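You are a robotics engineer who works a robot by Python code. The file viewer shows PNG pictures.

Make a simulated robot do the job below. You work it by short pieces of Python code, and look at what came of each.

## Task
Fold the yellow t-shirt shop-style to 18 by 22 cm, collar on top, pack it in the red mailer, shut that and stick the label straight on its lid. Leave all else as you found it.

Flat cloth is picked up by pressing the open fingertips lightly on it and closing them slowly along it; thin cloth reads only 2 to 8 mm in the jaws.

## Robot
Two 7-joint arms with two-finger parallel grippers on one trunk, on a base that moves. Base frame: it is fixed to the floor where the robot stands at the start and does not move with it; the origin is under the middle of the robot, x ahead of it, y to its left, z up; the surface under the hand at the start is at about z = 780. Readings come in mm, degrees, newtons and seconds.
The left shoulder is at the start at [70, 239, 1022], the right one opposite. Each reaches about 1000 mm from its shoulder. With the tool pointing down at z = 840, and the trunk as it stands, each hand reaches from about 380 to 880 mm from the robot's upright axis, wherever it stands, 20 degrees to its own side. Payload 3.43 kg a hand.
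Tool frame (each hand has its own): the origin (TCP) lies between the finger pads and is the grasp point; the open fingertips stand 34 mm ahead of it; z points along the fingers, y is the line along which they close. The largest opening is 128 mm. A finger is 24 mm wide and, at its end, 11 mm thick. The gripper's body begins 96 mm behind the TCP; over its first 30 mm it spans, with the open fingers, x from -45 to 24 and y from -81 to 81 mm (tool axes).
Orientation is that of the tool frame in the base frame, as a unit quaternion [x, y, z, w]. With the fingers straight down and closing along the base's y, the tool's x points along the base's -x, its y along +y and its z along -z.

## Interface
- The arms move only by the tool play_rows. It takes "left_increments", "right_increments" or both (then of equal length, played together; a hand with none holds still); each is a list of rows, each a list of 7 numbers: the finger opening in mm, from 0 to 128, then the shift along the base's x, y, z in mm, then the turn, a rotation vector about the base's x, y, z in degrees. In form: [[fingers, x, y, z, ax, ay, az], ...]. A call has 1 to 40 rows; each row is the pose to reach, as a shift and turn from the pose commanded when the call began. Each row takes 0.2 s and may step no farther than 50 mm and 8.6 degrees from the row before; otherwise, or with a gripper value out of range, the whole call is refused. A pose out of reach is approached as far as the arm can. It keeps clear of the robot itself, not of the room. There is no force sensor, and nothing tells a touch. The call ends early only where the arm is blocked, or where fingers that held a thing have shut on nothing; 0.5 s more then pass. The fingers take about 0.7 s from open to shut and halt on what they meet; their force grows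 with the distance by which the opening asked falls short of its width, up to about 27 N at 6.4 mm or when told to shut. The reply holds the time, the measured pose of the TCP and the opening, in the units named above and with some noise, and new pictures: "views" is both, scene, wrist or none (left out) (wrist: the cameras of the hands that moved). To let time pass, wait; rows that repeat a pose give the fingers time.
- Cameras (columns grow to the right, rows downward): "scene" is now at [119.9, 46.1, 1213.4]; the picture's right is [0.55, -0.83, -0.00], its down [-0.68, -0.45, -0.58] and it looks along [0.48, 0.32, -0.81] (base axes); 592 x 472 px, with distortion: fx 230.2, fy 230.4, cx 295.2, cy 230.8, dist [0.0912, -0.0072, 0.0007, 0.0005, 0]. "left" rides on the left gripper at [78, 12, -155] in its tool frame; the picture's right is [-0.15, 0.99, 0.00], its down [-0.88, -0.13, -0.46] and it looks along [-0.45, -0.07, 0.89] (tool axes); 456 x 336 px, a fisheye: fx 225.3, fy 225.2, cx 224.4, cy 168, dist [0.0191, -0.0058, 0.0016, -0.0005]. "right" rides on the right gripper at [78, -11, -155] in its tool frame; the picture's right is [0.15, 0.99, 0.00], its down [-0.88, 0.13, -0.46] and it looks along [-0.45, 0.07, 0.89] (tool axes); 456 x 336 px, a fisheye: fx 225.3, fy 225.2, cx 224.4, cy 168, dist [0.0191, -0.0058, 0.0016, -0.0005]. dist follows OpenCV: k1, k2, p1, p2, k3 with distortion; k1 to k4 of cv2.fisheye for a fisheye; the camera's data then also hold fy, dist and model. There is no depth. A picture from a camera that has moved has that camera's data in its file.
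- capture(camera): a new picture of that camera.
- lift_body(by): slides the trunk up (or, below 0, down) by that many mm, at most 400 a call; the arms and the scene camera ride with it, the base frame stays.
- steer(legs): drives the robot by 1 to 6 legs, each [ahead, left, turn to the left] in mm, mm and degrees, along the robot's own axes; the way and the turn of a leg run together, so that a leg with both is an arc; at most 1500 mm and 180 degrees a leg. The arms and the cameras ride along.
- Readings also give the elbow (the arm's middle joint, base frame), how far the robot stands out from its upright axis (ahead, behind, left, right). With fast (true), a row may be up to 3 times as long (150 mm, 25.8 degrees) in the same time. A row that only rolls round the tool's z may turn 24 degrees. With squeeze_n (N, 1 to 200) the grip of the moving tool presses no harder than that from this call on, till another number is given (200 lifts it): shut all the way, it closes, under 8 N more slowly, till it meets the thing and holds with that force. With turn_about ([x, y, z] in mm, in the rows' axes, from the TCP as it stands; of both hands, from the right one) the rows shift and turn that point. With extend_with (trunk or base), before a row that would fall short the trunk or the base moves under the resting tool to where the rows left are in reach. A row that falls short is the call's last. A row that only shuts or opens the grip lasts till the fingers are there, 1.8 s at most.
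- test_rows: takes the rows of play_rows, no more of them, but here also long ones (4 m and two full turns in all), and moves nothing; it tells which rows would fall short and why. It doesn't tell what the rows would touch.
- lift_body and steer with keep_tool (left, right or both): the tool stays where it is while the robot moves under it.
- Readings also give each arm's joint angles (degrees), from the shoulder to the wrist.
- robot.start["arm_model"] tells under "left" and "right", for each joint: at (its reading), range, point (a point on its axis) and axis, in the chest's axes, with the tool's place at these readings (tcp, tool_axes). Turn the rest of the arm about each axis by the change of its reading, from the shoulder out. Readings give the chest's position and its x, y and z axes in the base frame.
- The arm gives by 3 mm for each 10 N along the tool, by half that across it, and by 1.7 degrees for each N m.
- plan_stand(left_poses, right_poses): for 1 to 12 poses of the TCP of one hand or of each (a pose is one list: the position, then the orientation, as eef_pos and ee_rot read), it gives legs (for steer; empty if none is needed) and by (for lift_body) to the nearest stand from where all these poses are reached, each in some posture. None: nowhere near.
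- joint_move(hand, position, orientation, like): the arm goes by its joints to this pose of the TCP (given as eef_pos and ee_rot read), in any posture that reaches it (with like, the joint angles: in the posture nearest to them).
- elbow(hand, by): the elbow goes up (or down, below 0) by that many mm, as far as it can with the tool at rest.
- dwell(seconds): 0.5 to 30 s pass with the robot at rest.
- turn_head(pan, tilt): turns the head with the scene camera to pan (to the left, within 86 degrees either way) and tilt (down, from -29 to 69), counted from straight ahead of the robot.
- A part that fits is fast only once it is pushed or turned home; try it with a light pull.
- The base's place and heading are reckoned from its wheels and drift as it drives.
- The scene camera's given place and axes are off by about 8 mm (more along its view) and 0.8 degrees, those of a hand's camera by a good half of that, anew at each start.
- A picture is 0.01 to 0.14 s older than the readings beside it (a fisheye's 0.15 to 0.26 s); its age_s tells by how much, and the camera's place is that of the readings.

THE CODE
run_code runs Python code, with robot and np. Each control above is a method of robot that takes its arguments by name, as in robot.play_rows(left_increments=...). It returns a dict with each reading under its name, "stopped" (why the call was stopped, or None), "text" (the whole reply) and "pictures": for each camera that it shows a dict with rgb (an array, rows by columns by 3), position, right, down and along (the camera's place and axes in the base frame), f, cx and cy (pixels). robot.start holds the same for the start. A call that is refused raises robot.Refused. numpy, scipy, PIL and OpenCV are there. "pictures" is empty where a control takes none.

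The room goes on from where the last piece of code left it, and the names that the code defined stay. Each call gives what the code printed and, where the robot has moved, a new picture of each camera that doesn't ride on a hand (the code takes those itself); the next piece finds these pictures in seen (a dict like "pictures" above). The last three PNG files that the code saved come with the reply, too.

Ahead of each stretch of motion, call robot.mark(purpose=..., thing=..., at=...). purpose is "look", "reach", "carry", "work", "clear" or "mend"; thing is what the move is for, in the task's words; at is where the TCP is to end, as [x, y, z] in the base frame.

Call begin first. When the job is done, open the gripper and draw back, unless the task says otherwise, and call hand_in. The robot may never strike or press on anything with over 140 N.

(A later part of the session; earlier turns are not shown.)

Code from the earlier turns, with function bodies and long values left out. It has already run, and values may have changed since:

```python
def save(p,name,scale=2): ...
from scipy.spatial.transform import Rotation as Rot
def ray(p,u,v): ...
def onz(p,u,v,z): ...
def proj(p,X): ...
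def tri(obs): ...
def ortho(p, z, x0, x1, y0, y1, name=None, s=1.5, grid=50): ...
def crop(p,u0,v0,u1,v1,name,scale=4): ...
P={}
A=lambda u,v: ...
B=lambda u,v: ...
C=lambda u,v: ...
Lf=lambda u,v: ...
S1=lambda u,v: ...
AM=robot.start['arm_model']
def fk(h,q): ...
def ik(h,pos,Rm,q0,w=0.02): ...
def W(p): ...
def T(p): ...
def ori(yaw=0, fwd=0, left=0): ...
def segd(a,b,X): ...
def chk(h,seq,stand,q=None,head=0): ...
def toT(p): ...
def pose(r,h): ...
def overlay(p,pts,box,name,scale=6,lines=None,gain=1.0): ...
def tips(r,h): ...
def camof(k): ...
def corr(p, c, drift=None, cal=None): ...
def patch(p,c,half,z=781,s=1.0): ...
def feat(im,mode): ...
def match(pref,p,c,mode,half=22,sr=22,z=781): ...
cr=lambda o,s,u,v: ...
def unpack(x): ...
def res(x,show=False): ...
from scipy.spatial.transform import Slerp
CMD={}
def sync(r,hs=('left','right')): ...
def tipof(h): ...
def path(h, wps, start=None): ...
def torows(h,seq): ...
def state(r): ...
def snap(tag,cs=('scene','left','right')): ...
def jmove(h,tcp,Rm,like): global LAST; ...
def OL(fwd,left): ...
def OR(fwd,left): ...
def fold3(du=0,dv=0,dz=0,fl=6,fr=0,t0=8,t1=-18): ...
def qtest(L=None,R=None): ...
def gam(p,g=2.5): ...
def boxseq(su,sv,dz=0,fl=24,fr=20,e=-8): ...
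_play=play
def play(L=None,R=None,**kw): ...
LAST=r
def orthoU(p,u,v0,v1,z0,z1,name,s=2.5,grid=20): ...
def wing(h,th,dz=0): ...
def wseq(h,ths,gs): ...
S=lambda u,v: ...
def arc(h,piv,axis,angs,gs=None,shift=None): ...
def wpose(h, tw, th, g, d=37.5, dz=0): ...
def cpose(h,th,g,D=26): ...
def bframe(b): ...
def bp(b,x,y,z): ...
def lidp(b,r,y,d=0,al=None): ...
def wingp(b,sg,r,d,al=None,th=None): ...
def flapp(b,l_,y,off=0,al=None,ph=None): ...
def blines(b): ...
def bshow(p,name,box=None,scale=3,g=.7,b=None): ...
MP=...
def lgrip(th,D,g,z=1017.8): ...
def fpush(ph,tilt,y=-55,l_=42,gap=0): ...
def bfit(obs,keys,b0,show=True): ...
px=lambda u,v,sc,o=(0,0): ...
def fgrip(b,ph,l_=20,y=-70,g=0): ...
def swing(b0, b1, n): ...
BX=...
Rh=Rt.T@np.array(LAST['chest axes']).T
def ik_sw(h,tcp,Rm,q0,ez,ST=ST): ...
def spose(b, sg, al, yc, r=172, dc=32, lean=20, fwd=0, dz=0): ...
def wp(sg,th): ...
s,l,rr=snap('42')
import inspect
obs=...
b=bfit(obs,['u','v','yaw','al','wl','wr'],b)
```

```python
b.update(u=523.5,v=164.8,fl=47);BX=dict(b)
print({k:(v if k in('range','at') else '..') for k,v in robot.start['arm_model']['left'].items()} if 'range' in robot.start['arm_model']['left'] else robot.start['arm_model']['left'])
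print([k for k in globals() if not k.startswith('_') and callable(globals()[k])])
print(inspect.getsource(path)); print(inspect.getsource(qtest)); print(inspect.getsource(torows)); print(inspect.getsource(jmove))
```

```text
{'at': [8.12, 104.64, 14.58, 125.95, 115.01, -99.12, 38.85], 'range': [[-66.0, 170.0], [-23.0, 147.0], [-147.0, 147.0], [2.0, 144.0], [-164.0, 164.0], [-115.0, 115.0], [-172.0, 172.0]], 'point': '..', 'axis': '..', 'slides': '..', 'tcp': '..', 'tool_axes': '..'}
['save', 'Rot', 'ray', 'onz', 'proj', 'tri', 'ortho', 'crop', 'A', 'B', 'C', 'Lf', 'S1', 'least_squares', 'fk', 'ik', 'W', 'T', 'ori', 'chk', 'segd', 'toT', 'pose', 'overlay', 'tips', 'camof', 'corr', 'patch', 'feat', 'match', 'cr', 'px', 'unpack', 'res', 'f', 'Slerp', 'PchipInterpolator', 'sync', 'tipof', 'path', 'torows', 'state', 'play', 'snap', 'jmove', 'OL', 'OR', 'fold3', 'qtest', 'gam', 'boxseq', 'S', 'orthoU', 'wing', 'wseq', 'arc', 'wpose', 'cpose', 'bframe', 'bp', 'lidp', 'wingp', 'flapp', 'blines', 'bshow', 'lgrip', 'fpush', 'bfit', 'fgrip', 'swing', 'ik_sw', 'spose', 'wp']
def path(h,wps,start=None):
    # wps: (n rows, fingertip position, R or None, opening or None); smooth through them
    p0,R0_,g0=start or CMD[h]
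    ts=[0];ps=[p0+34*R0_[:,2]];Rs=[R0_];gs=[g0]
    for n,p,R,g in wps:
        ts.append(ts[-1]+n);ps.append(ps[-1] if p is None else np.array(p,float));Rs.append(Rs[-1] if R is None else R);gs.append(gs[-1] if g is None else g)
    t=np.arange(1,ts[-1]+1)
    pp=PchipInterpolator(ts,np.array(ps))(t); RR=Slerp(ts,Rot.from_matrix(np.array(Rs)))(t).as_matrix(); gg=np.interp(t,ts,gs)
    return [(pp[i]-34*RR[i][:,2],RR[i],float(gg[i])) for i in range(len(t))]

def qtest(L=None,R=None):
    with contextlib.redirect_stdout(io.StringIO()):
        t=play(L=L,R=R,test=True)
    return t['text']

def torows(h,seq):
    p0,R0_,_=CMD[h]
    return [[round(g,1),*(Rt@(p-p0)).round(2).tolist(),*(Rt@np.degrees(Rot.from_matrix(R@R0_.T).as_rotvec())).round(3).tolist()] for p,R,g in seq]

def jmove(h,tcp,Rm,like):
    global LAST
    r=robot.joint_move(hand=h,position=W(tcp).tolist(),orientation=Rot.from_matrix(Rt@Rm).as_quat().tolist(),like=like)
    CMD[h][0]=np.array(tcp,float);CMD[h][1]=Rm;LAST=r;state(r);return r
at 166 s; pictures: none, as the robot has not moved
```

```python
def wgrip(b,sg,al,th,cam=-1,gm=15,r=175,d=40,back=0,off=0):
    o=wingp(b,sg,r,d,al,th)
    rh=wingp(b,sg,r+1,d,al,th)-o; wh=wingp(b,sg,r,d+1,al,th)-o
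    g=np.radians(gm); z=-(np.cos(g)*rh+np.sin(g)*wh); x=cam*(np.cos(g)*wh-np.sin(g)*rh); y=np.cross(z,x)
    n=np.cross(rh,wh); n=n*np.sign(n[1]*sg)   # outer normal
    return o-back*z+off*n,np.array([x,y,z]).T
B1=dict(BX);B1.update(u=550.5,v=165,yaw=0)
def wplan(sg,cam,gm=15):
    w=[(8,*wgrip(BX,sg,87,56,cam,gm,back=45),26),(3,*wgrip(BX,sg,87,56,cam,gm),26)]
    w+=[(7,*wgrip(B1,sg,80,96,cam,gm),0)]
    w+=[(1,*wgrip(B1,sg,a,96,cam,gm),0) for a in np.arange(73,23,-7)]
    return w
for h,sg in(('L',1),('R',-1)):
    for cam in(1,-1):
        print(h,cam,qtest(**{h:wplan(sg,cam)})[:700]);print()
ST=T(LAST['chest position']);print(ST,Rh)
for h,sg in(('left',1),('right',-1)):
  for cam in(1,-1):
    q=np.array(LAST[h+'_joint angles'],float);print(h,cam)
    for n,tip,Rm,g in wplan(sg,cam):
        q,e=ik(h,Rh.T@(tip-34*Rm[:,2]-ST),Rh.T@Rm,q);pts=fk(h,q)[2]@Rh.T+ST
        print(' ',tip.round(0),'e%.0f'%e,q.round(0),'elb',pts[3].round(0),'wr',pts[5].round(0))
```

```text
L 1 left hand would fall short: row 21, 22, 23, 24, 25, 26 (row 21: joint 4 at its end (1 is at the shoulder); short by 8.0 mm and 2.0 degrees; another posture of the arm reaches the last pose; with extend_with the robot looks for a place from which the rows are in reach)

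L -1 left hand would fall short: row 21, 22, 23, 24, 25, 26 (row 21: joint 4 at its end (1 is at the shoulder); short by 8.0 mm and 2.0 degrees; another posture of the arm reaches the last pose; with extend_with the robot looks for a place from which the rows are in reach)

R 1 right hand would fall short: row 24, 25, 26 (row 24: joint 3, 6 at its end (1 is at the shoulder); short by 9.0 mm and 2.0 degrees; another posture of the arm reaches the last pose; with extend_with the robot looks for a place from which the rows are in reach)

R -1 right hand would fall short: row 24, 25, 26 (row 24: joint 3, 6 at its end (1 is at the shoulder); short by 9.0 mm and 3.0 degrees; another posture of the arm reaches the last pose; with extend_with the robot looks for a place from which the rows are in reach)

[-112.13246784  116.29066883 1251.1       ] [[ 9.99937905e-01 -8.91554701e-03  4.83979433e-03]
 [ 8.91554701e-03  9.99937905e-01  7.91448559e-04]
 [-4.90000000e-03 -7.00000000e-04  1.00000000e+00]]
left 1
  [ 472.  327. 1058.] e0 [ 93.  50. -83. 119.  85. -84.  33.] elb [ 248.  666. 1269.] wr [ 401.  368. 1315.]
  [ 484.  321. 1015.] e0 [ 89.  49. -85. 117.  80. -80.  33.] elb [ 255.  659. 1248.] wr [ 413.  361. 1272.]
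  [ 481.  294. 1007.] e0 [ 85.  41. -83. 125.  64. -93.  87.] elb [ 293.  615. 1224.] wr [ 367.  287. 1252.]
  [461. 294. 998.] e0 [ 82.  42. -85. 133.  53. -95.  94.] elb [ 285.  623. 1208.] wr [ 319.  287. 1227.]
  [443. 294. 986.] e0 [ 79.  43. -88. 140.  41. -98.  99.] elb [ 280.  625. 1186.] wr [ 273.  287. 1196.]
  [426. 294. 972.] e23 [  76.   41.  -93.  141.   31. -100.  103.] elb [ 284.  613. 1166.] wr [ 258.  276. 1161.]
  [411. 294. 955.] e40 [  66.   38.  -94.  141.   13. -106.  102.] elb [ 275.  598. 1106.] wr [ 233.  262. 1107.]
  [399. 294. 938.] e40 [  50.   39.  -92.  141.  -14. -107.   94.] elb [ 220.  599. 1021.] wr [ 188.  263. 1041.]
  [388. 294. 918.] e23 [  39.   41.  -91.  141.  -32. -101.   91.] elb [164. 613. 982.] wr [148. 276. 999.]
  [380. 294. 898.] e0 [ 35.  43. -95. 140. -43. -99.  94.] elb [142. 624. 976.] wr [121. 287. 973.]
  [374. 294. 877.] e0 [ 32.  42. -99. 133. -54. -97.  99.] elb [126. 621. 964.] wr [108. 287. 919.]
left -1
  [ 472.  327. 1058.] e0 [  96.   50.  -87.  119.   86.  -81. -147.] elb [ 246.  667. 1284.] wr [ 401.  368. 1315.]
  [ 484.  321. 1015.] e0 [  92.   49.  -89.  117.   81.  -78. -146.] elb [ 254.  660. 1263.] wr [ 413.  361. 1272.]
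  [ 481.  294. 1007.] e0 [ 88.  41. -87. 125.  65. -90. -92.] elb [ 293.  616. 1241.] wr [ 367.  287. 1252.]
  [461. 294. 998.] e0 [ 85.  43. -89. 133.  54. -92. -85.] elb [ 286.  623. 1225.] wr [ 319.  287. 1227.]
  [443. 294. 986.] e0 [ 82.  43. -92. 140.  42. -96. -79.] elb [ 283.  625. 1202.] wr [ 273.  287. 1196.]
  [426. 294. 972.] e23 [ 79.  41. -96. 141.  32. -99. -75.] elb [ 289.  612. 1181.] wr [ 258.  276. 1161.]
  [411. 294. 955.] e40 [  69.   38.  -97.  141.   14. -105.  -76.] elb [ 281.  597. 1119.] wr [ 233.  262. 1107.]
  [399. 294. 938.] e40 [  52.   39.  -94.  141.  -13. -107.  -84.] elb [ 227.  598. 1029.] wr [ 187.  263. 1041.]
  [388. 294. 918.] e23 [  40.   41.  -93.  141.  -32. -102.  -88.] elb [172. 613. 988.] wr [148. 276. 999.]
  [380. 294. 898.] e0 [  37.   43.  -97.  140.  -42. -100.  -85.] elb [150. 623. 981.] wr [121. 287. 973.]
  [374. 294. 877.] e0 [  34.   42. -101.  133.  -54.  -98.  -80.] elb [135. 620. 968.] wr [108. 287. 919.]
right 1
  [ 467.    4. 1058.] e0 [ 121.   33. -120.  119.  -87.   57. -130.] elb [ 287. -334. 1429.] wr [ 395.  -34. 1315.]
  [ 479.   10. 1015.] e0 [ 117.   32. -122.  117.  -93.   55. -128.] elb [ 306. -322. 1405.] wr [ 407.  -28. 1272.]
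  [ 481.   36. 1007.] e0 [ 114.   23. -119.  120. -107.   68.  -72.] elb [ 337. -260. 1398.] wr [ 367.   43. 1252.]
  [461.  36. 998.] e0 [ 112.   22. -120.  128. -119.   73.  -60.] elb [ 344. -254. 1386.] wr [ 319.   43. 1227.]
  [443.  36. 986.] e0 [ 108.   20. -121.  135. -130.   81.  -49.] elb [ 355. -238. 1364.] wr [ 273.   43. 1196.]
  [426.  36. 972.] e0 [ 104.   16. -124.  140. -141.   92.  -40.] elb [ 369. -213. 1333.] wr [ 232.   43. 1159.]
  [411.  36. 955.] e6 [ 103.    7. -133.  141. -147.   99.  -27.] elb [ 380. -150. 1323.] wr [ 201.   49. 1116.]
  [399.  36. 938.] e6 [  99.   -1. -142.  141. -152.  109.  -16.] elb [ 383.  -90. 1290.] wr [ 168.   49. 1069.]
  [388.  36. 918.] e24 [  96.   -3. -144.  140. -155.  112.  -14.] elb [ 383.  -77. 1265.] wr [ 159.   50. 1047.]
  [380.  36. 898.] e55 [  91.   -0. -144.  136. -161.  112.  -19.] elb [ 385.  -99. 1232.] wr [ 165.   48. 1022.]
  [374.  36. 877.] e84 [  88.   -1. -144.  132. -161.  112.  -19.] elb [ 383.  -92. 1210.] wr [169.  62. 997.]
right -1
  [ 467.    4. 1058.] e0 [ 125.   31. -125.  119.  -85.   53.   49.] elb [ 281. -321. 1453.] wr [ 395.  -34. 1315.]
  [ 479.   10. 1015.] e0 [ 120.   29. -127.  117.  -91.   50.   52.] elb [ 302. -309. 1429.] wr [ 407.  -28. 1272.]
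  [ 481.   36. 1007.] e0 [ 117.   21. -124.  120. -106.   63.  109.] elb [ 331. -247. 1422.] wr [ 367.   43. 1252.]
  [461.  36. 998.] e0 [ 115.   20. -124.  128. -119.   69.  123.] elb [ 339. -240. 1409.] wr [ 319.   43. 1227.]
  [443.  36. 986.] e0 [ 112.   17. -125.  135. -130.   78.  134.] elb [ 352. -224. 1387.] wr [ 273.   43. 1196.]
  [426.  36. 972.] e0 [ 107.   14. -128.  140. -140.   89.  143.] elb [ 367. -198. 1354.] wr [ 232.   43. 1159.]
  [411.  36. 955.] e6 [ 105.    4. -136.  141. -146.   97.  157.] elb [ 377. -131. 1341.] wr [ 200.   49. 1116.]
  [399.  36. 938.] e6 [ 101.   -4. -144.  141. -151.  107.  168.] elb [ 380.  -71. 1304.] wr [ 168.   49. 1069.]
  [388.  36. 918.] e24 [  96.   -3. -144.  140. -155.  112.  166.] elb [ 383.  -77. 1265.] wr [ 159.   50. 1047.]
  [380.  36. 898.] e55 [  91.   -0. -144.  136. -161.  112.  161.] elb [ 385.  -99. 1232.] wr [ 165.   48. 1022.]
  [374.  36. 877.] e84 [  88.   -1. -144.  132. -161.  112.  161.] elb [ 383.  -92. 1209.] wr [169.  62. 997.]
at 166 s; pictures: scene
```

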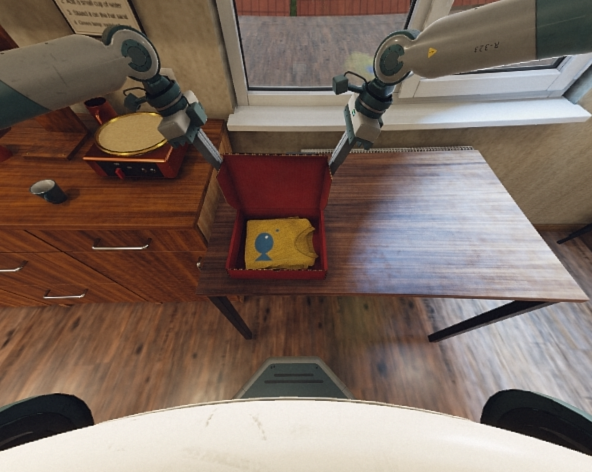

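```python
def follow(h,poses,ST_,q0,verbose=False,w=0.02):
    q=np.array(q0,float);worst=0;mg=1e9;rg=np.array(AM[h]['range']);out=[]
    for tip,Rm in poses:
        q,e=ik(h,Rh.T@(np.array(tip)-34*Rm[:,2]-ST_),Rh.T@Rm,q,w);pts=fk(h,q)[2]@Rh.T+ST_
        worst=max(worst,e);m=min((q-rg[:,0]).min(),(rg[:,1]-q).min());mg=min(mg,m)
        if verbose: print(' ',np.round(tip),'e%.0f'%e,q.round(0),'elb',pts[3].round(0),'wr',pts[5].round(0))
    return worst,mg,q
for du in(-100,-160,-220):
  for dv in(0,49):
    for dz in(0,-120,-220):
        o=[]
        for h,sg in(('left',1),('right',-1)):
            w_,m_,q=follow(h,[(t_,R_) for n,t_,R_,g in wplan(sg,-1 if sg<0 else 1)],ST+[du,dv,dz],LAST[h+'_joint angles'])
            o.append('%s e%.0f m%.0f %s'%(h[0],w_,m_,q.round(0)))
        print(du,dv,dz,*o)
```

```text
-100 0 0 l e0 m10 [  53.   39. -110.  124.  -39.  -95.  112.] r e49 m3 [  88.   -2. -144.  120. -161.  112.  158.]
-100 0 -120 l e14 m3 [  66.   41. -109.  139.  -27. -104.  106.] r e24 m3 [ 103.    0. -144.  134. -161.  112.  160.]
-100 0 -220 l e43 m3 [  68.   39.  -95.  141.  -19. -107.   95.] r e9 m3 [ 117.   -4. -144.  141. -153.  111.  167.]
-100 49 0 l e0 m12 [  58.   30. -116.  122.  -34. -103.  115.] r e64 m3 [  89.    4. -144.  123. -161.  112.  157.]
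-100 49 -120 l e0 m3 [  72.   30. -115.  137.  -22. -112.  111.] r e37 m3 [ 103.    6. -144.  137. -161.  112.  158.]
-100 49 -220 l e27 m3 [  62.   30.  -87.  141.  -20. -112.   86.] r e30 m3 [ 114.    6. -144.  141. -161.  112.  159.]
-160 0 0 l e0 m19 [  55.   39. -105.  117.  -35.  -87.  112.] r e48 m3 [  89.   -1. -144.  112. -161.  107.  156.]
-160 0 -120 l e0 m10 [  71.   41. -109.  131.  -21.  -95.  109.] r e19 m3 [ 103.    1. -144.  126. -161.  108.  157.]
-160 0 -220 l e0 m5 [  86.   41. -108.  139.   -7.  -99.  109.] r e0 m3 [ 117.    3. -144.  134. -159.  102.  158.]
-160 49 0 l e0 m21 [  59.   31. -110.  115.  -31.  -94.  115.] r e63 m3 [  89.    4. -144.  115. -161.  107.  155.]
-160 49 -120 l e0 m12 [  76.   31. -114.  129.  -17. -102.  114.] r e36 m3 [ 104.    6. -144.  128. -161.  108.  156.]
-160 49 -220 l e0 m7 [  90.   31. -113.  136.   -3. -105.  115.] r e14 m3 [ 117.   10. -144.  136. -161.  102.  155.]
-220 0 0 l e0 m29 [  57.   37. -101.  108.  -31.  -79.  113.] r e50 m3 [  90.   -0. -144.  103. -161.   97.  152.]
-220 0 -120 l e0 m20 [  72.   40. -104.  122.  -18.  -86.  109.] r e24 m3 [ 104.    2. -144.  117. -161.   97.  154.]
-220 0 -220 l e0 m15 [  85.   41. -104.  129.   -5.  -89.  107.] r e3 m3 [ 117.    5. -144.  124. -161.   92.  153.]
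-220 49 0 l e0 m30 [  61.   30. -107.  107.  -28.  -85.  115.] r e64 m3 [  91.    5. -144.  106. -161.   97.  152.]
-220 49 -120 l e0 m22 [  76.   32. -110.  120.  -15.  -92.  113.] r e39 m3 [ 105.    8. -144.  119. -161.   96.  152.]
-220 49 -220 l e0 m17 [  89.   33. -109.  127.   -2.  -94.  111.] r e19 m3 [ 118.   11. -144.  127. -161.   92.  151.]
at 166 s; pictures: none, as the robot has not moved
```

```python
print('counter edge',onz(s,196,229,900).round(0),onz(s,20,229,900).round(0),'cup',onz(s,60,202,900).round(0),'plate',onz(s,100,177,900).round(0),onz(s,176,179,900).round(0))
def strad(b,al,ph,l_=42,g=100,y=0,cam=1,dF=0,dN=0):
    # near finger's inner tip edge on the flap's outer face, far finger's inner tip edge on the lid
    t=np.radians(ph);off=1.25+dN
    rN=225+l_*np.cos(t)+off*np.sin(t);dn=l_*np.sin(t)-off*np.cos(t)
    df=-1.25-dF;rF=rN-np.sqrt(g*g-(dn-df)**2)
    N=lidp(b,rN,y,dn,al);F=lidp(b,rF,y,df,al)
    c=(F-N)/g;x=cam*(bp(b,0,1,0)-bp(b,0,0,0));z=np.cross(c,x);z*=-np.sign(z[2])
    return (N+F)/2,np.array([x,np.cross(z,x),z]).T
def planL(cam): return [(t_,R_) for n,t_,R_,g in wplan(1,cam)]+[((330,330,960),ori(0 if cam>0 else -180,55,0)),((450,260,1000),ori(0 if cam>0 else -180,20,0)),((565,165,900),ori(0 if cam>0 else -180,5,0)),((566,165,805),ori(0 if cam>0 else -180,5,0))]
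def planR(cam): return [(t_,R_) for n,t_,R_,g in wplan(-1,cam)]+[((320,0,900),ori(-150 if cam<0 else -30,55,0)),((330,100,990),ori(-110 if cam<0 else -70,20,0)),strad(B1,24,47),strad(B1,17,107),strad(B1,0,90)]
for du in(-130,-170,-210):
  for dv in(-40,0):
    for dz in(-200,-250,-300):
        o=[]
        for h,pl in(('left',planL(1)),('right',planR(-1))):
            w_,m_,q=follow(h,pl,ST+[du,dv,dz],LAST[h+'_joint angles'])
            o.append('%s e%.0f m%.0f %s'%(h[0],w_,m_,q.round(0)))
        print(du,dv,dz,*o)
```

```text
counter edge [398. 394. 900.] [397. 836. 900.] cup [492. 794. 900.] plate [599. 737. 900.] [598. 506. 900.]
-130 -40 -200 l e27 m3 [ 90.   7. -84.  43.  83. -90.  36.] r e8 m3 [ 108.    3. -109.  102. -102.   73.   12.]
-130 -40 -250 l e29 m3 [ 93.   6. -82.  42.  83. -94.  35.] r e4 m3 [ 114.    4. -108.  101.  -95.   73.    9.]
-130 -40 -300 l e39 m3 [ 97.   4. -82.  38.  85. -97.  33.] r e0 m3 [ 119.    4. -108.   99.  -89.   73.    5.]
-130 0 -200 l e27 m3 [ 90.   2. -85.  38.  83. -89.  36.] r e23 m3 [ 109.    8. -110.  107. -103.   73.   12.]
-130 0 -250 l e23 m3 [ 93.   1. -81.  36.  82. -94.  35.] r e19 m3 [ 115.    9. -109.  106.  -97.   72.    9.]
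-130 0 -300 l e32 m3 [ 97.  -1. -81.  31.  83. -97.  32.] r e9 m3 [ 120.    9. -108.  104.  -90.   72.    5.]
-170 -40 -200 l e10 m4 [ 91.  -7. -83.  10.  82. -87.  17.] r e0 m3 [ 106.    3. -108.   95. -102.   73.    5.]
-170 -40 -250 l e16 m4 [ 95.  -7. -85.  10.  85. -90.  17.] r e0 m3 [ 112.    4. -108.   94.  -96.   73.    2.]
-170 -40 -300 l e25 m3 [ 99.  -7. -86.  10.  87. -92.  17.] r e0 m3 [ 117.    3. -108.   92.  -89.   73.   -1.]
-170 0 -200 l e16 m4 [ 91. -10. -85.  10.  84. -85.  20.] r e2 m3 [ 106.    9. -108.   99. -104.   73.    5.]
-170 0 -250 l e22 m5 [ 95. -10. -86.  10.  86. -88.  19.] r e0 m3 [ 111.    9. -107.   99.  -97.   73.    2.]
-170 0 -300 l e31 m4 [ 99. -10. -87.  10.  88. -91.  19.] r e0 m3 [ 117.    9. -107.   97.  -91.   73.   -1.]
-210 -40 -200 l e37 m8 [ 91.  -7. -86.  10.  84. -81.  16.] r e0 m3 [ 104.    3. -108.   87. -101.   72.   -2.]
-210 -40 -250 l e43 m8 [ 95.  -7. -87.  10.  87. -84.  16.] r e0 m3 [ 109.    3. -107.   86.  -95.   72.   -5.]
-210 -40 -300 l e51 m8 [ 99.  -7. -88.  10.  89. -87.  16.] r e0 m3 [ 115.    3. -107.   84.  -89.   73.   -8.]
-210 0 -200 l e43 m8 [ 91.  -9. -86.  10.  85. -80.  19.] r e6 m3 [ 104.    8. -107.   92. -103.   72.   -2.]
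-210 0 -250 l e49 m8 [ 95.  -9. -88.  10.  87. -83.  19.] r e0 m3 [ 109.    8. -107.   91.  -97.   73.   -5.]
-210 0 -300 l e57 m8 [ 99.  -9. -89.  10.  90. -86.  19.] r e0 m3 [ 115.    8. -107.   89.  -91.   73.   -8.]
at 166 s; pictures: none, as the robot has not moved
```

```python
pl,Rl=wgrip(BX,1,87,56,1,back=50); pr,Rr=wgrip(BX,-1,87,56,-1,back=50)
def mid(Ra,Rb,t): return Slerp([0,1],Rot.from_matrix([Ra,Rb]))(t).as_matrix()
Rl0,Rr0=CMD['left'][1],CMD['right'][1]
L=[(2,(526,328,1024),mid(Rl0,Rl,.1),0),(3,(512,342,1066),mid(Rl0,Rl,.45),8),(5,pl,Rl,30)]
R=[(2,(525,2,1024),mid(Rr0,Rr,.1),0),(3,(507,-11,1066),mid(Rr0,Rr,.45),8),(5,pr,Rr,30)]
print(pl,pr)
t=play(L=L,R=R,test=True)
if 'every row' in t['text']:
    robot.mark(purpose='mend',thing='side wings of the red mailer',at=W(pl-34*Rl[:,2]).round().tolist())
    r=play(L=L,R=R)
    s,l,rr=snap('43');save(l,'l43.png');save(rr,'r43.png')
    b=dict(BX);b.update(wl=56,wr=56);bshow(s,'a.png',(190,130,370,310),6,b=b)
```

```text
[ 470.4507937   328.22573303 1062.69324437] [ 465.52929391    3.054565   1062.69324437]
left max step 20.0 mm 6.4 deg 10 rows
right max step 20.5 mm 6.7 deg 10 rows
every row is in reach
l tip [ 470.2  328.5 1062.7] err [-0.2  0.3  0. ] rot [ 0.1 -0.1  0.2] w 30.1 q [97, 51, -87, 120, 86, -81, 34] elb [ 242.  669. 1290.]
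r tip [ 465.2    2.6 1062.9] err [-0.3 -0.4  0.2] rot [ 0.1  0.1 -0.1] w 30.1 q [126, 32, -125, 120, -85, 53, 49] elb [ 273. -325. 1455.]
t 168.3 stopped None chest [-113.  116. 1250.]
at 168 s; pictures: scene, l43.png, r43.png, a.png
```

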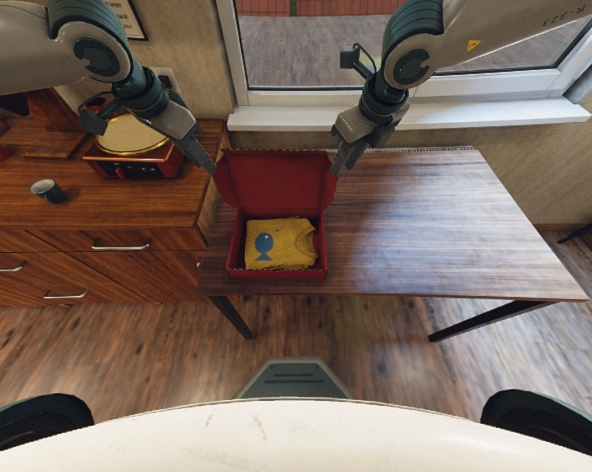

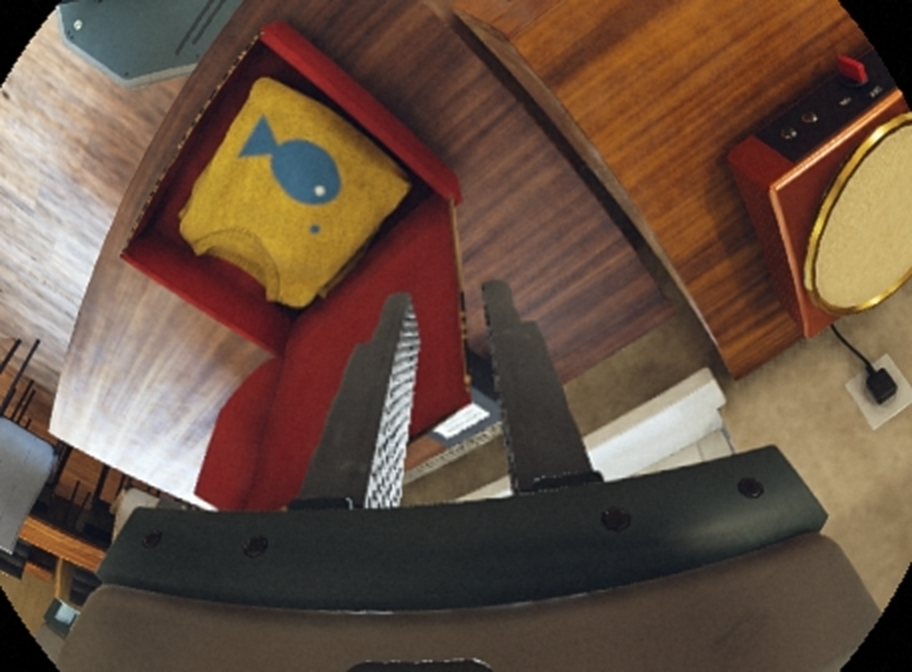

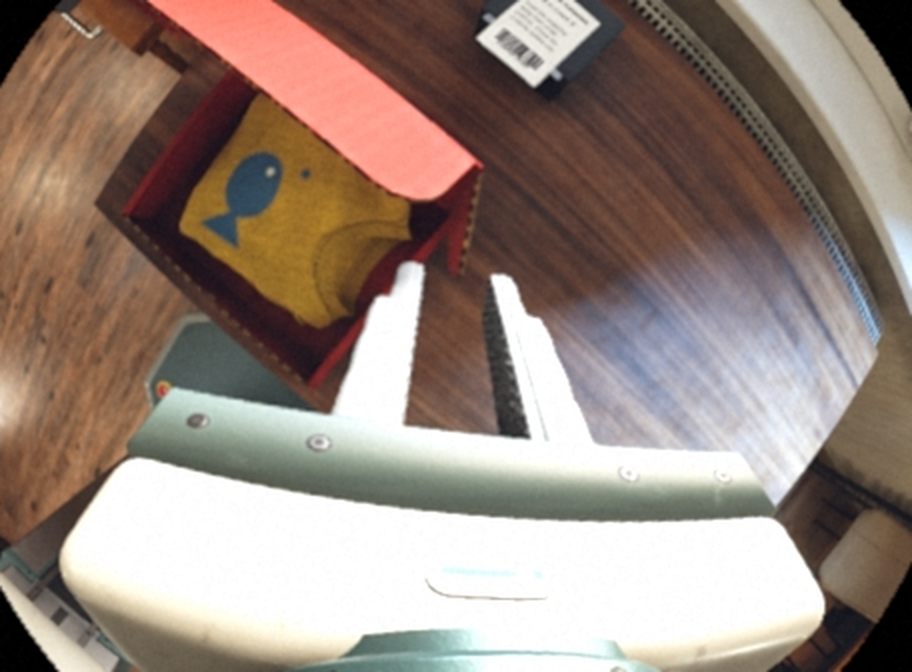

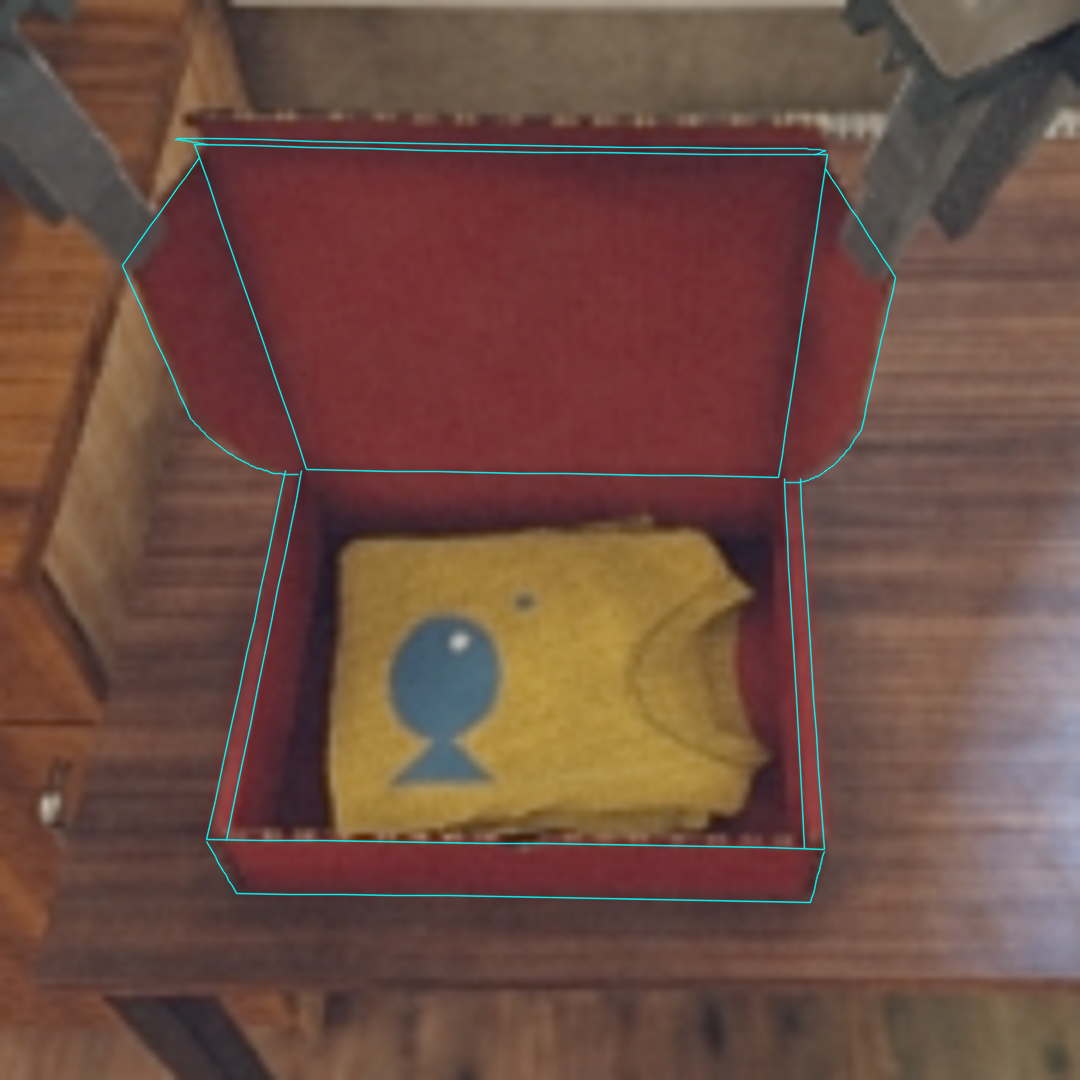

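```python
res_=[]
for k,p in P.items():
    c='scene' if k.startswith('scene') else 'left' if k.startswith('left') else 'right' if k.startswith('right') else None
    if c is None: continue
    try: pc=corr(p,c)
    except Exception as e: continue
    n=0
    for X in[(-560,v,z) for v in(-200,90,380) for z in(0,400)]:
        d=np.array(X)-pc['position']
        if d@pc['along']>0.2*np.linalg.norm(d):
            u,v=proj(pc,np.array(X,float))[0]
            n+=0<u<pc['rgb'].shape[1] and 0<v<pc['rgb'].shape[0]*(1 if c=='scene' else .62)
    if n: res_.append((n,k))
print(sorted(res_,reverse=True)[:10])
for i,(n,k) in enumerate(sorted(res_,reverse=True)[:3]): save(P[k],'o%d.png'%i)
```

```text
[(np.int64(6), 'right42'), (np.int64(6), 'right41'), (np.int64(6), 'right40'), (np.int64(6), 'right39'), (np.int64(6), 'right36'), (np.int64(6), 'right26'), (np.int64(6), 'right25'), (np.int64(6), 'right24'), (np.int64(6), 'right23'), (np.int64(5), 'left42')]
at 168 s; pictures: o0.png, o1.png, o2.png
```

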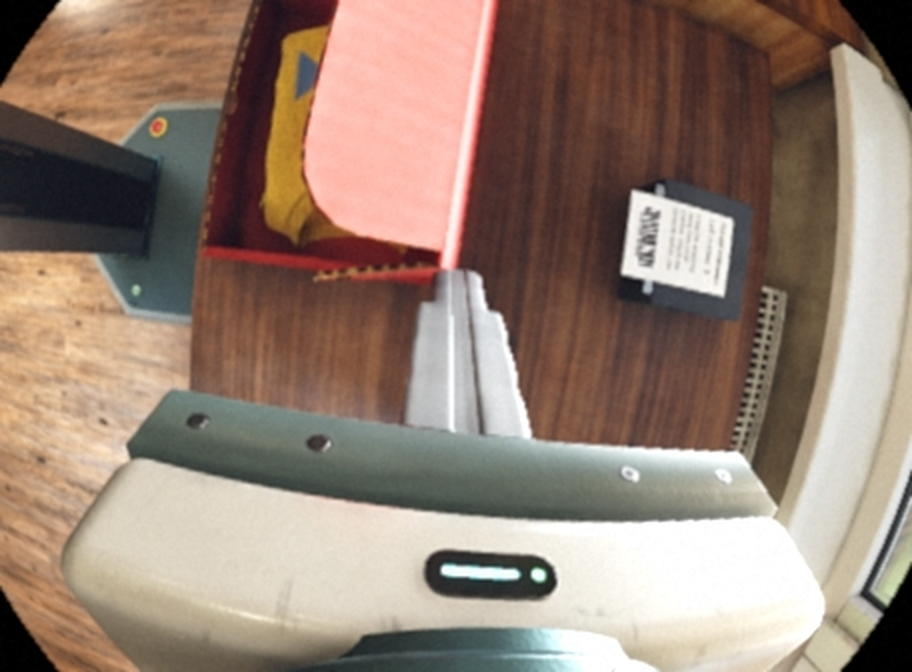

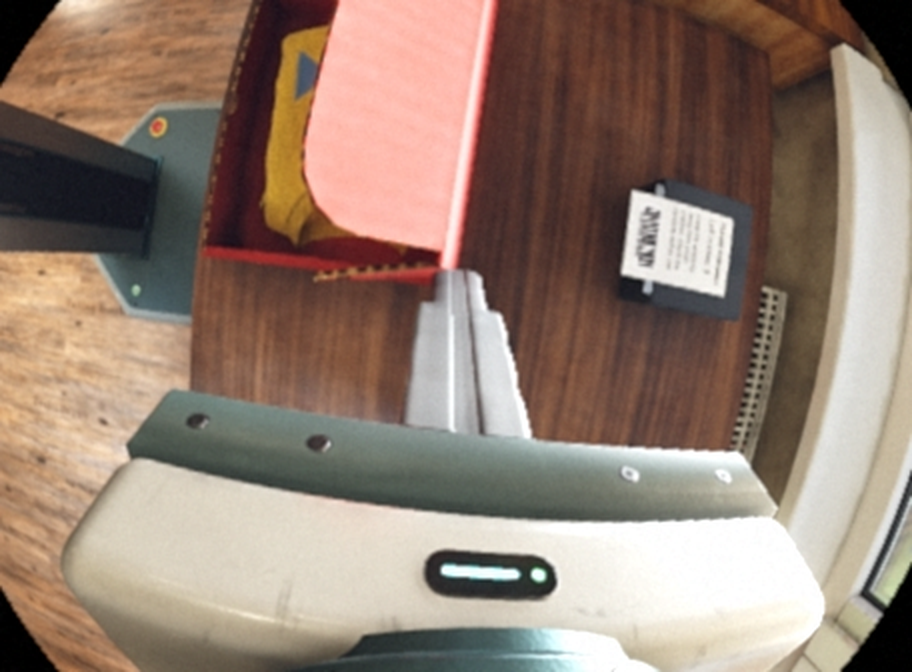

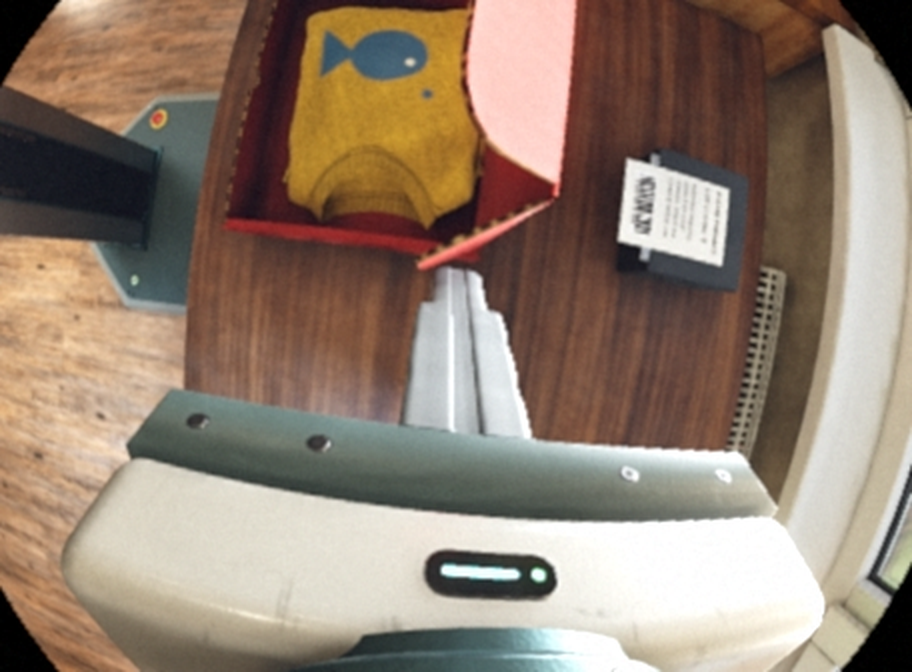

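```python
robot.mark(purpose='reach',thing='side wings of the red mailer',at=W(CMD['left'][0]).round().tolist())
keep={h:list(CMD[h]) for h in CMD}
r=robot.steer(legs=[[-170,-30,0]],keep_tool='both');LAST=r;print(r['stopped']);state(r)
if not r['stopped']:
    r=robot.lift_body(by=-240,keep_tool='both');LAST=r;print(r['stopped']);state(r)
sync(r)
for h in CMD: CMD[h][2]=30
s,l,rr=snap('44')
b=dict(BX);b.update(wl=56,wr=56,al=90)
bshow(s,'a.png',(190,60,380,260),5,b=b);bshow(l,'b.png',(40,0,300,260),4,b=b);bshow(rr,'c.png',(40,0,300,230),4,b=b)
```

```text
None
l tip [ 467.1  328.5 1062.9] err [-3.3  0.3  0.2] rot [ 0.1 -0.1  0. ] w 30.1 q [95, 39, -86, 83, 88, -80, 9] elb [ 125.  574. 1282.]
r tip [ 462.     2.9 1063. ] err [-3.5 -0.2  0.3] rot [ 0.1  0.1 -0.1] w 30.1 q [114, 21, -119, 83, -74, 58, 24] elb [ 164. -282. 1401.]
t 172.8 stopped None chest [-285.   84. 1251.]
None
l tip [ 467.5  328.1 1063.3] err [-3.  -0.2  0.6] rot [ 0.1 -0.1  0.2] w 30.1 q [113, 30, -82, 63, 98, -99, 0] elb [ 128.  515. 1169.]
r tip [ 462.4    2.4 1063.5] err [-3.2 -0.7  0.8] rot [ 0.2  0.1 -0. ] w 30.1 q [126, 16, -110, 63, -60, 82, 10] elb [ 126. -244. 1254.]
t 176.8 stopped None chest [-286.   84. 1013.]
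at 177 s; pictures: scene, a.png, b.png, c.png
```

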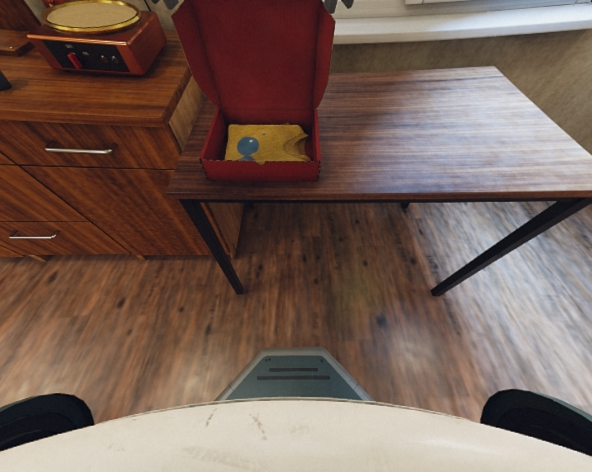

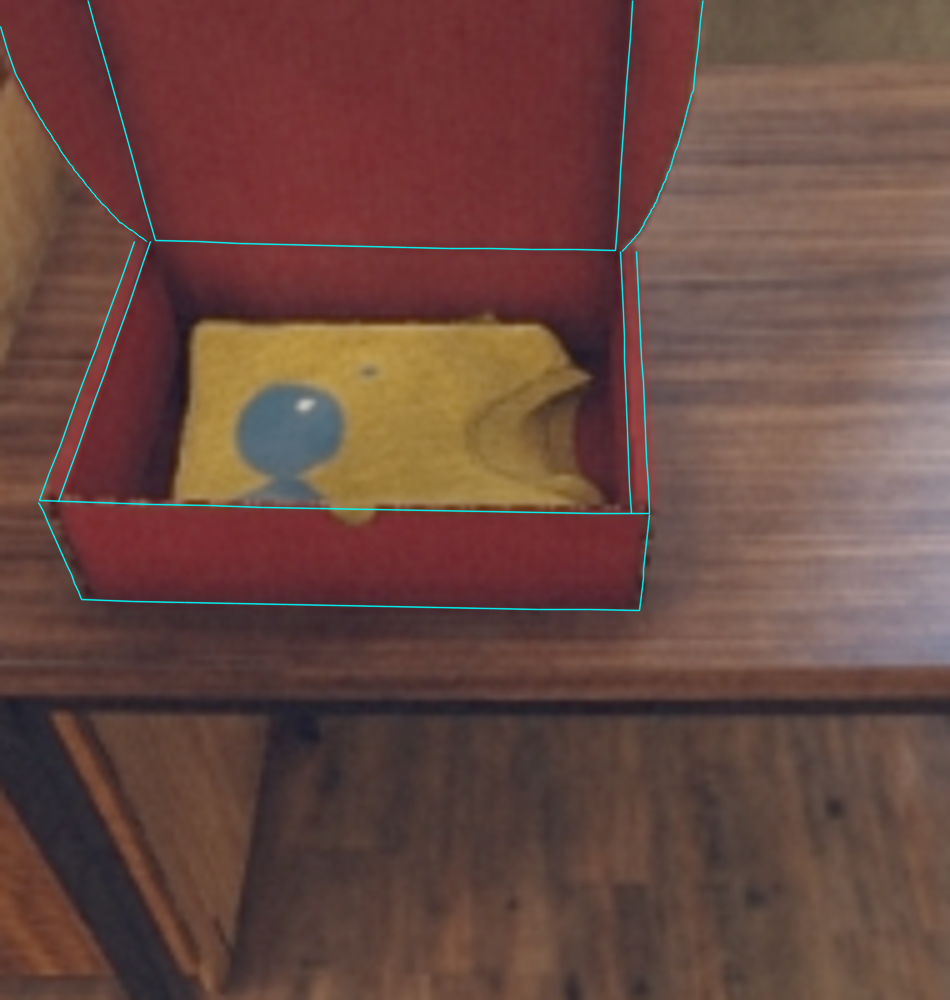

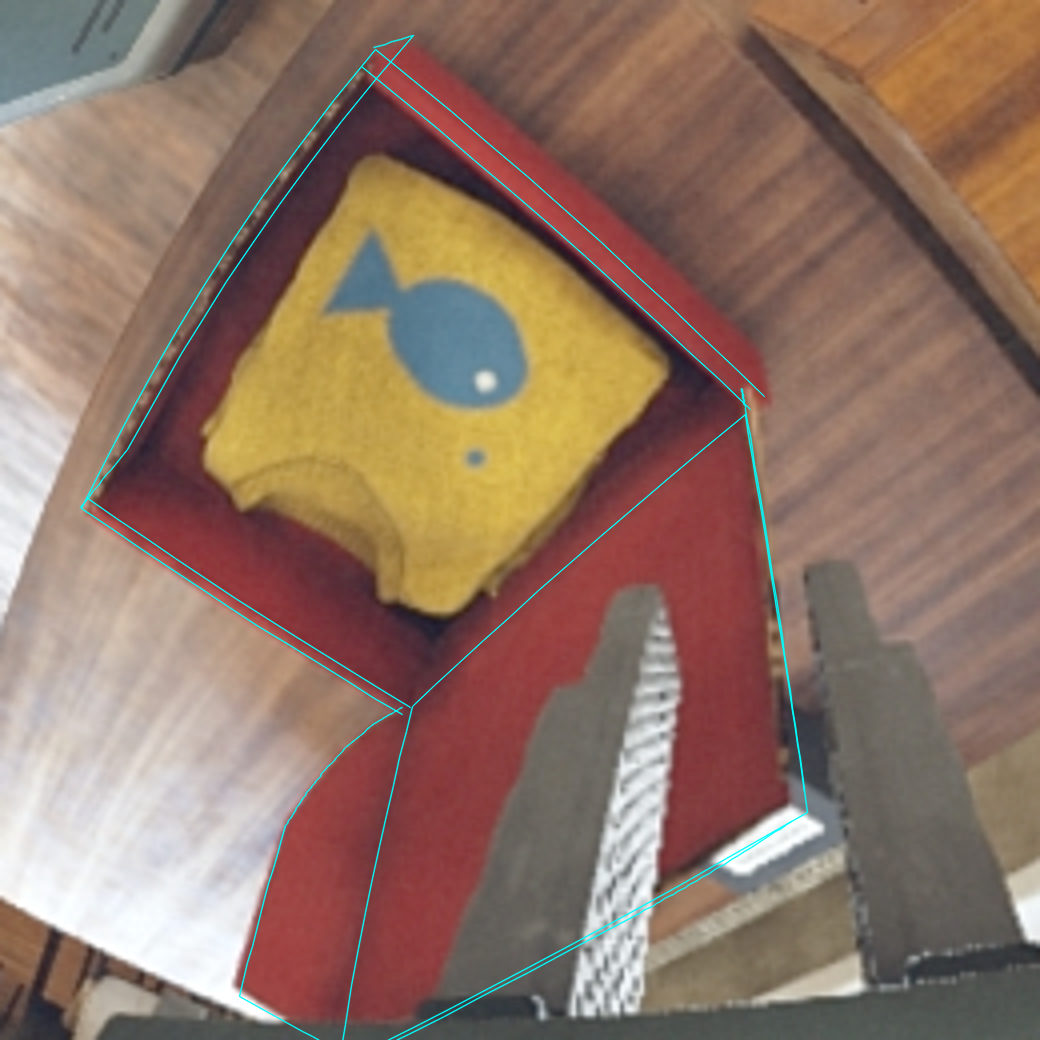

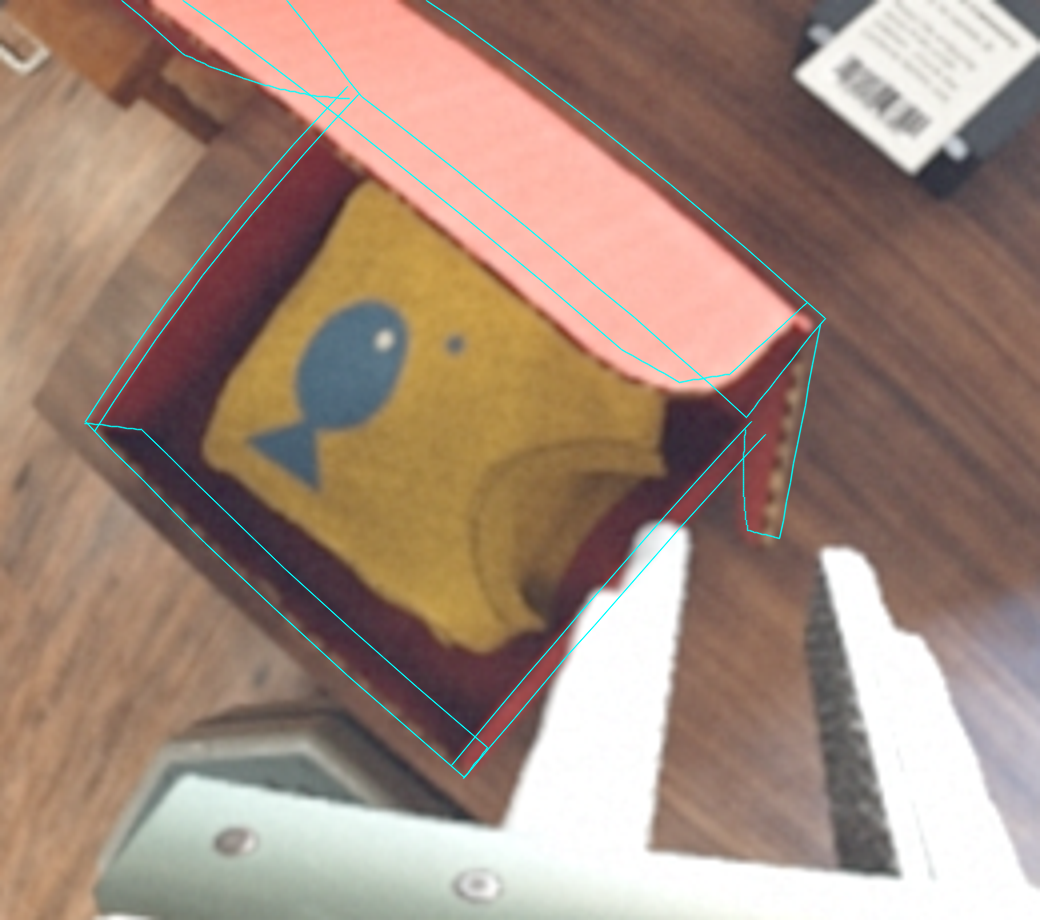

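```python
o=(40,0)
obs=[(l,'FL',*px(377,50,4,o)),(l,'FR',*px(85,504,4,o)),(l,'WL',*px(787,803,4,o)),(l,'WR',*px(237,990,4,o)),
(rr,'CR',*px(812,322,4,o)),(rr,'WR',*px(767,541,4,o)),(rr,'FL',*px(90,418,4,o)),(rr,'FR',*px(466,773,4,o)),
(s,'FL',*px(40,498,5,(190,60))),(s,'FR',*px(649,512,5,(190,60)))]
b=bfit(obs,['u','v','yaw','al','wl','wr'],b)
bshow(l,'b.png',(40,0,300,260),4,b=b);bshow(rr,'c.png',(40,0,300,230),4,b=b)
BX=dict(b)
B1=dict(BX);B1.update(u=550.5,v=165,yaw=0)
def lerpb(b0,b1,t): return {k:b0[k]+(b1[k]-b0[k])*t for k in b0}
def wplan(sg,cam,th0,gm=15):
    w=[(4,*wgrip(BX,sg,BX['al'],th0,cam,gm),24),(1,None,None,0)]
    for i in range(1,8):
        t=i/7;w+=[(1,*wgrip(lerpb(BX,B1,t),sg,BX['al']+(75-BX['al'])*t*t,th0+(98-th0)*t,cam,gm),0)]
    w+=[(1,*wgrip(B1,sg,a,98,cam,gm),0) for a in np.arange(69,23,-6.4)]
    return w
print(qtest(L=wplan(1,1,BX['wl']),R=wplan(-1,-1,BX['wr'])))
```

```text
{'u': 524.9, 'v': 164.4, 'yaw': -1.2, 'al': 89.5, 'wl': 53.6, 'wr': 59.0, 'fl': 47.0} res [1.0, 0.2, -0.5, 1.0, -0.1, -51.1, -0.2, 0.7, 2.7, 0.2, -0.1, -0.2, -0.8, -0.2, -0.5, 0.6, -0.3, -0.1, -0.2, 0.2]
every row is in reach
at 177 s; pictures: scene, b.png, c.png
```

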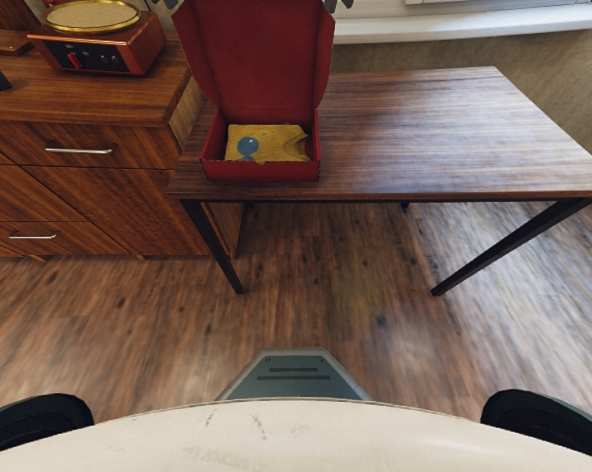

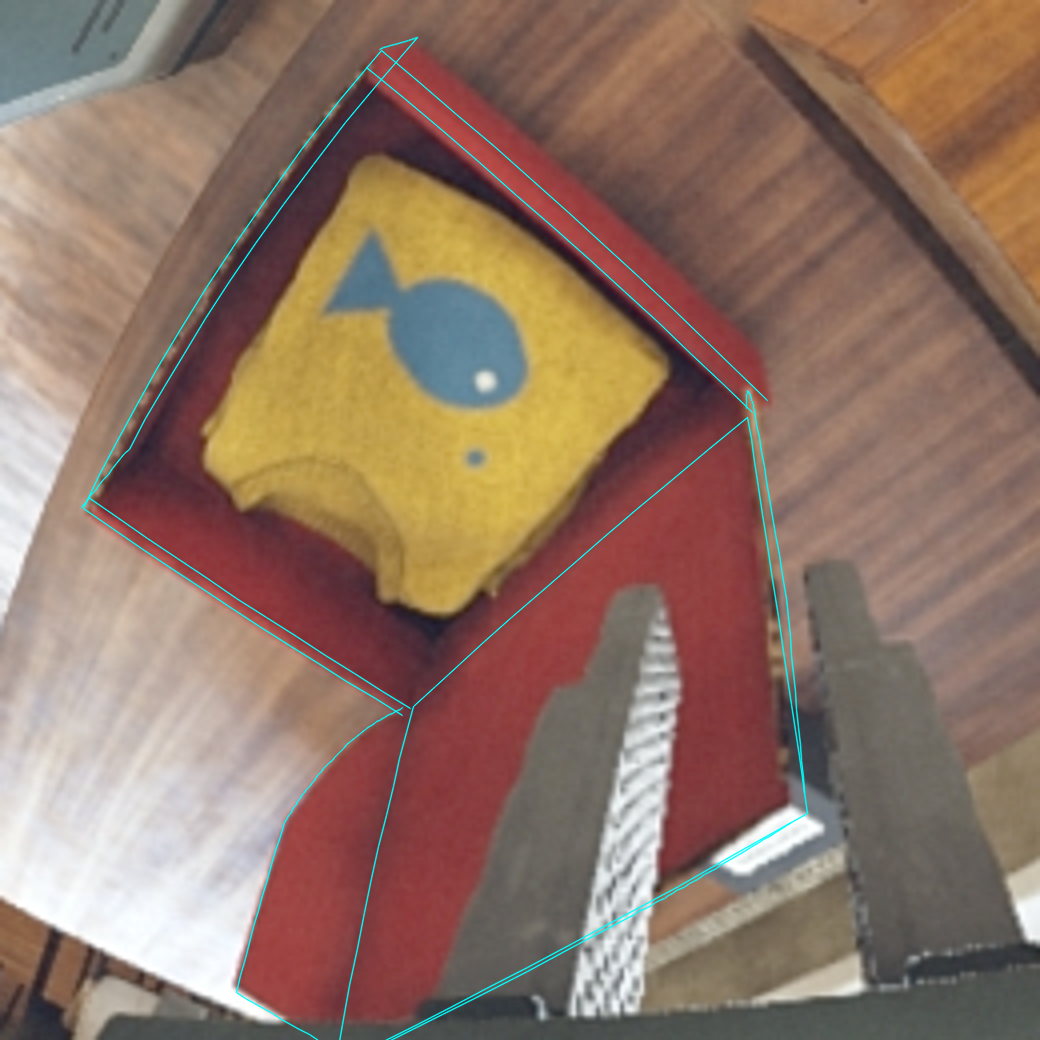

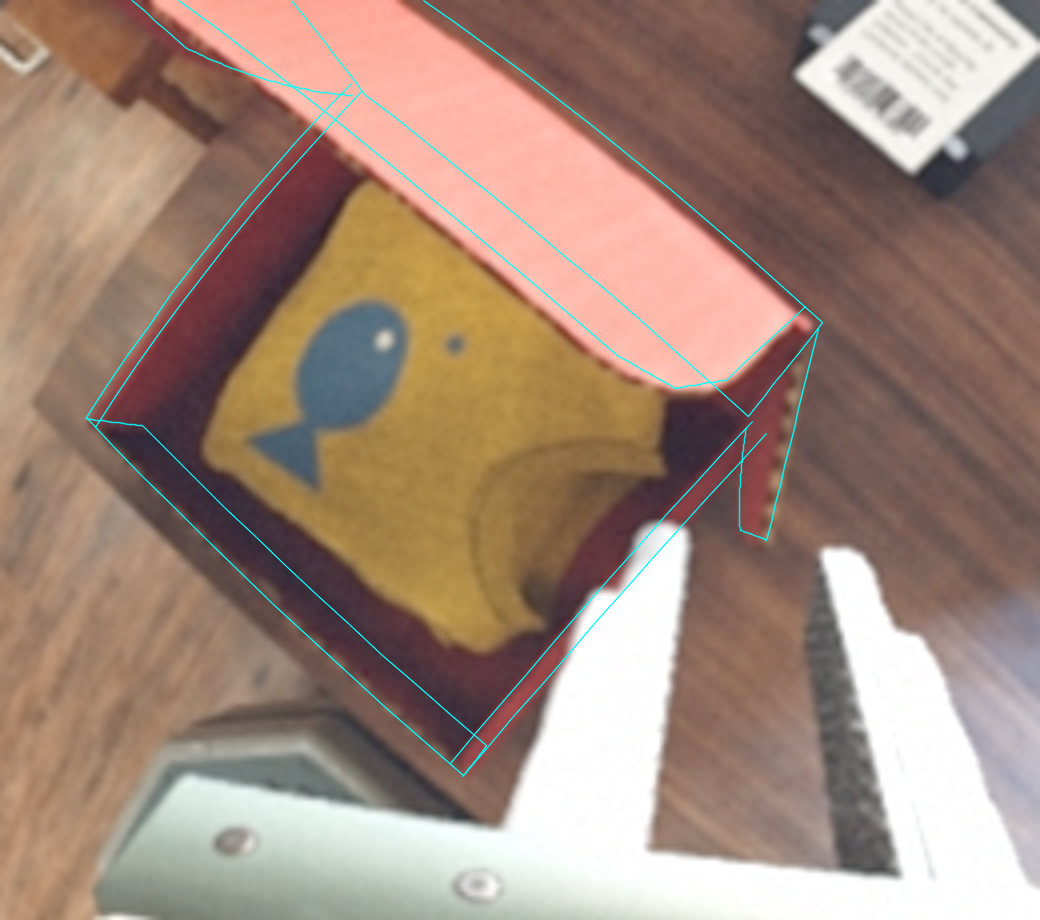

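```python
obs[2]=(l,'CL',*px(787,803,4,o));obs.append((l,'WL',*px(775,612,4,o)))
b=bfit(obs,['u','v','yaw','al','wl','wr'],b);BX=dict(b)
L=wplan(1,1,BX['wl'])[:2];R=wplan(-1,-1,BX['wr'])[:2]
t=play(L=L,R=R,test=True)
if 'every row' in t['text'] and 50<BX['wl']<62 and 50<BX['wr']<62:
    robot.mark(purpose='reach',thing='side wings of the red mailer',at=W(L[0][1]-34*L[0][2][:,2]).round().tolist())
    r=play(L=L,R=R,squeeze_n=200)
    s,l,rr=snap('45')
    bshow(s,'a.png',(150,0,380,200),5);bshow(l,'b.png',(40,0,300,260),4);bshow(rr,'c.png',(40,0,300,230),4)
```

```text
{'u': 525.1, 'v': 165.6, 'yaw': -0.8, 'al': 88.8, 'wl': 55.2, 'wr': 57.4, 'fl': 47.0} res [0.4, 0.1, -0.1, 1.4, 3.9, 0.7, -0.3, 0.4, 0.7, 0.5, -0.1, 0.2, -0.9, 0.3, 0.0, 0.3, -0.2, 0.2, -0.0, -0.2, -0.1, -6.0]
left max step 21.7 mm 0.5 deg 5 rows
right max step 21.9 mm 0.5 deg 5 rows
every row is in reach
l tip [ 490.6  321.2 1016.1] err [-0.3 -0.7 -0.2] rot [ 0.3 -0.  -0.1] w 2.2 q [109, 28, -82, 59, 96, -97, -3] elb [ 146.  501. 1145.]
r tip [ 485.7   12.  1016. ] err [-0.1  0.4 -0.3] rot [-0.2 -0.1  0.1] w 1.9 q [122, 14, -111, 59, -61, 80, 10] elb [ 148. -226. 1227.]
t 178.5 stopped None chest [-286.   84. 1013.]
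at 179 s; pictures: scene, a.png, b.png, c.png
```

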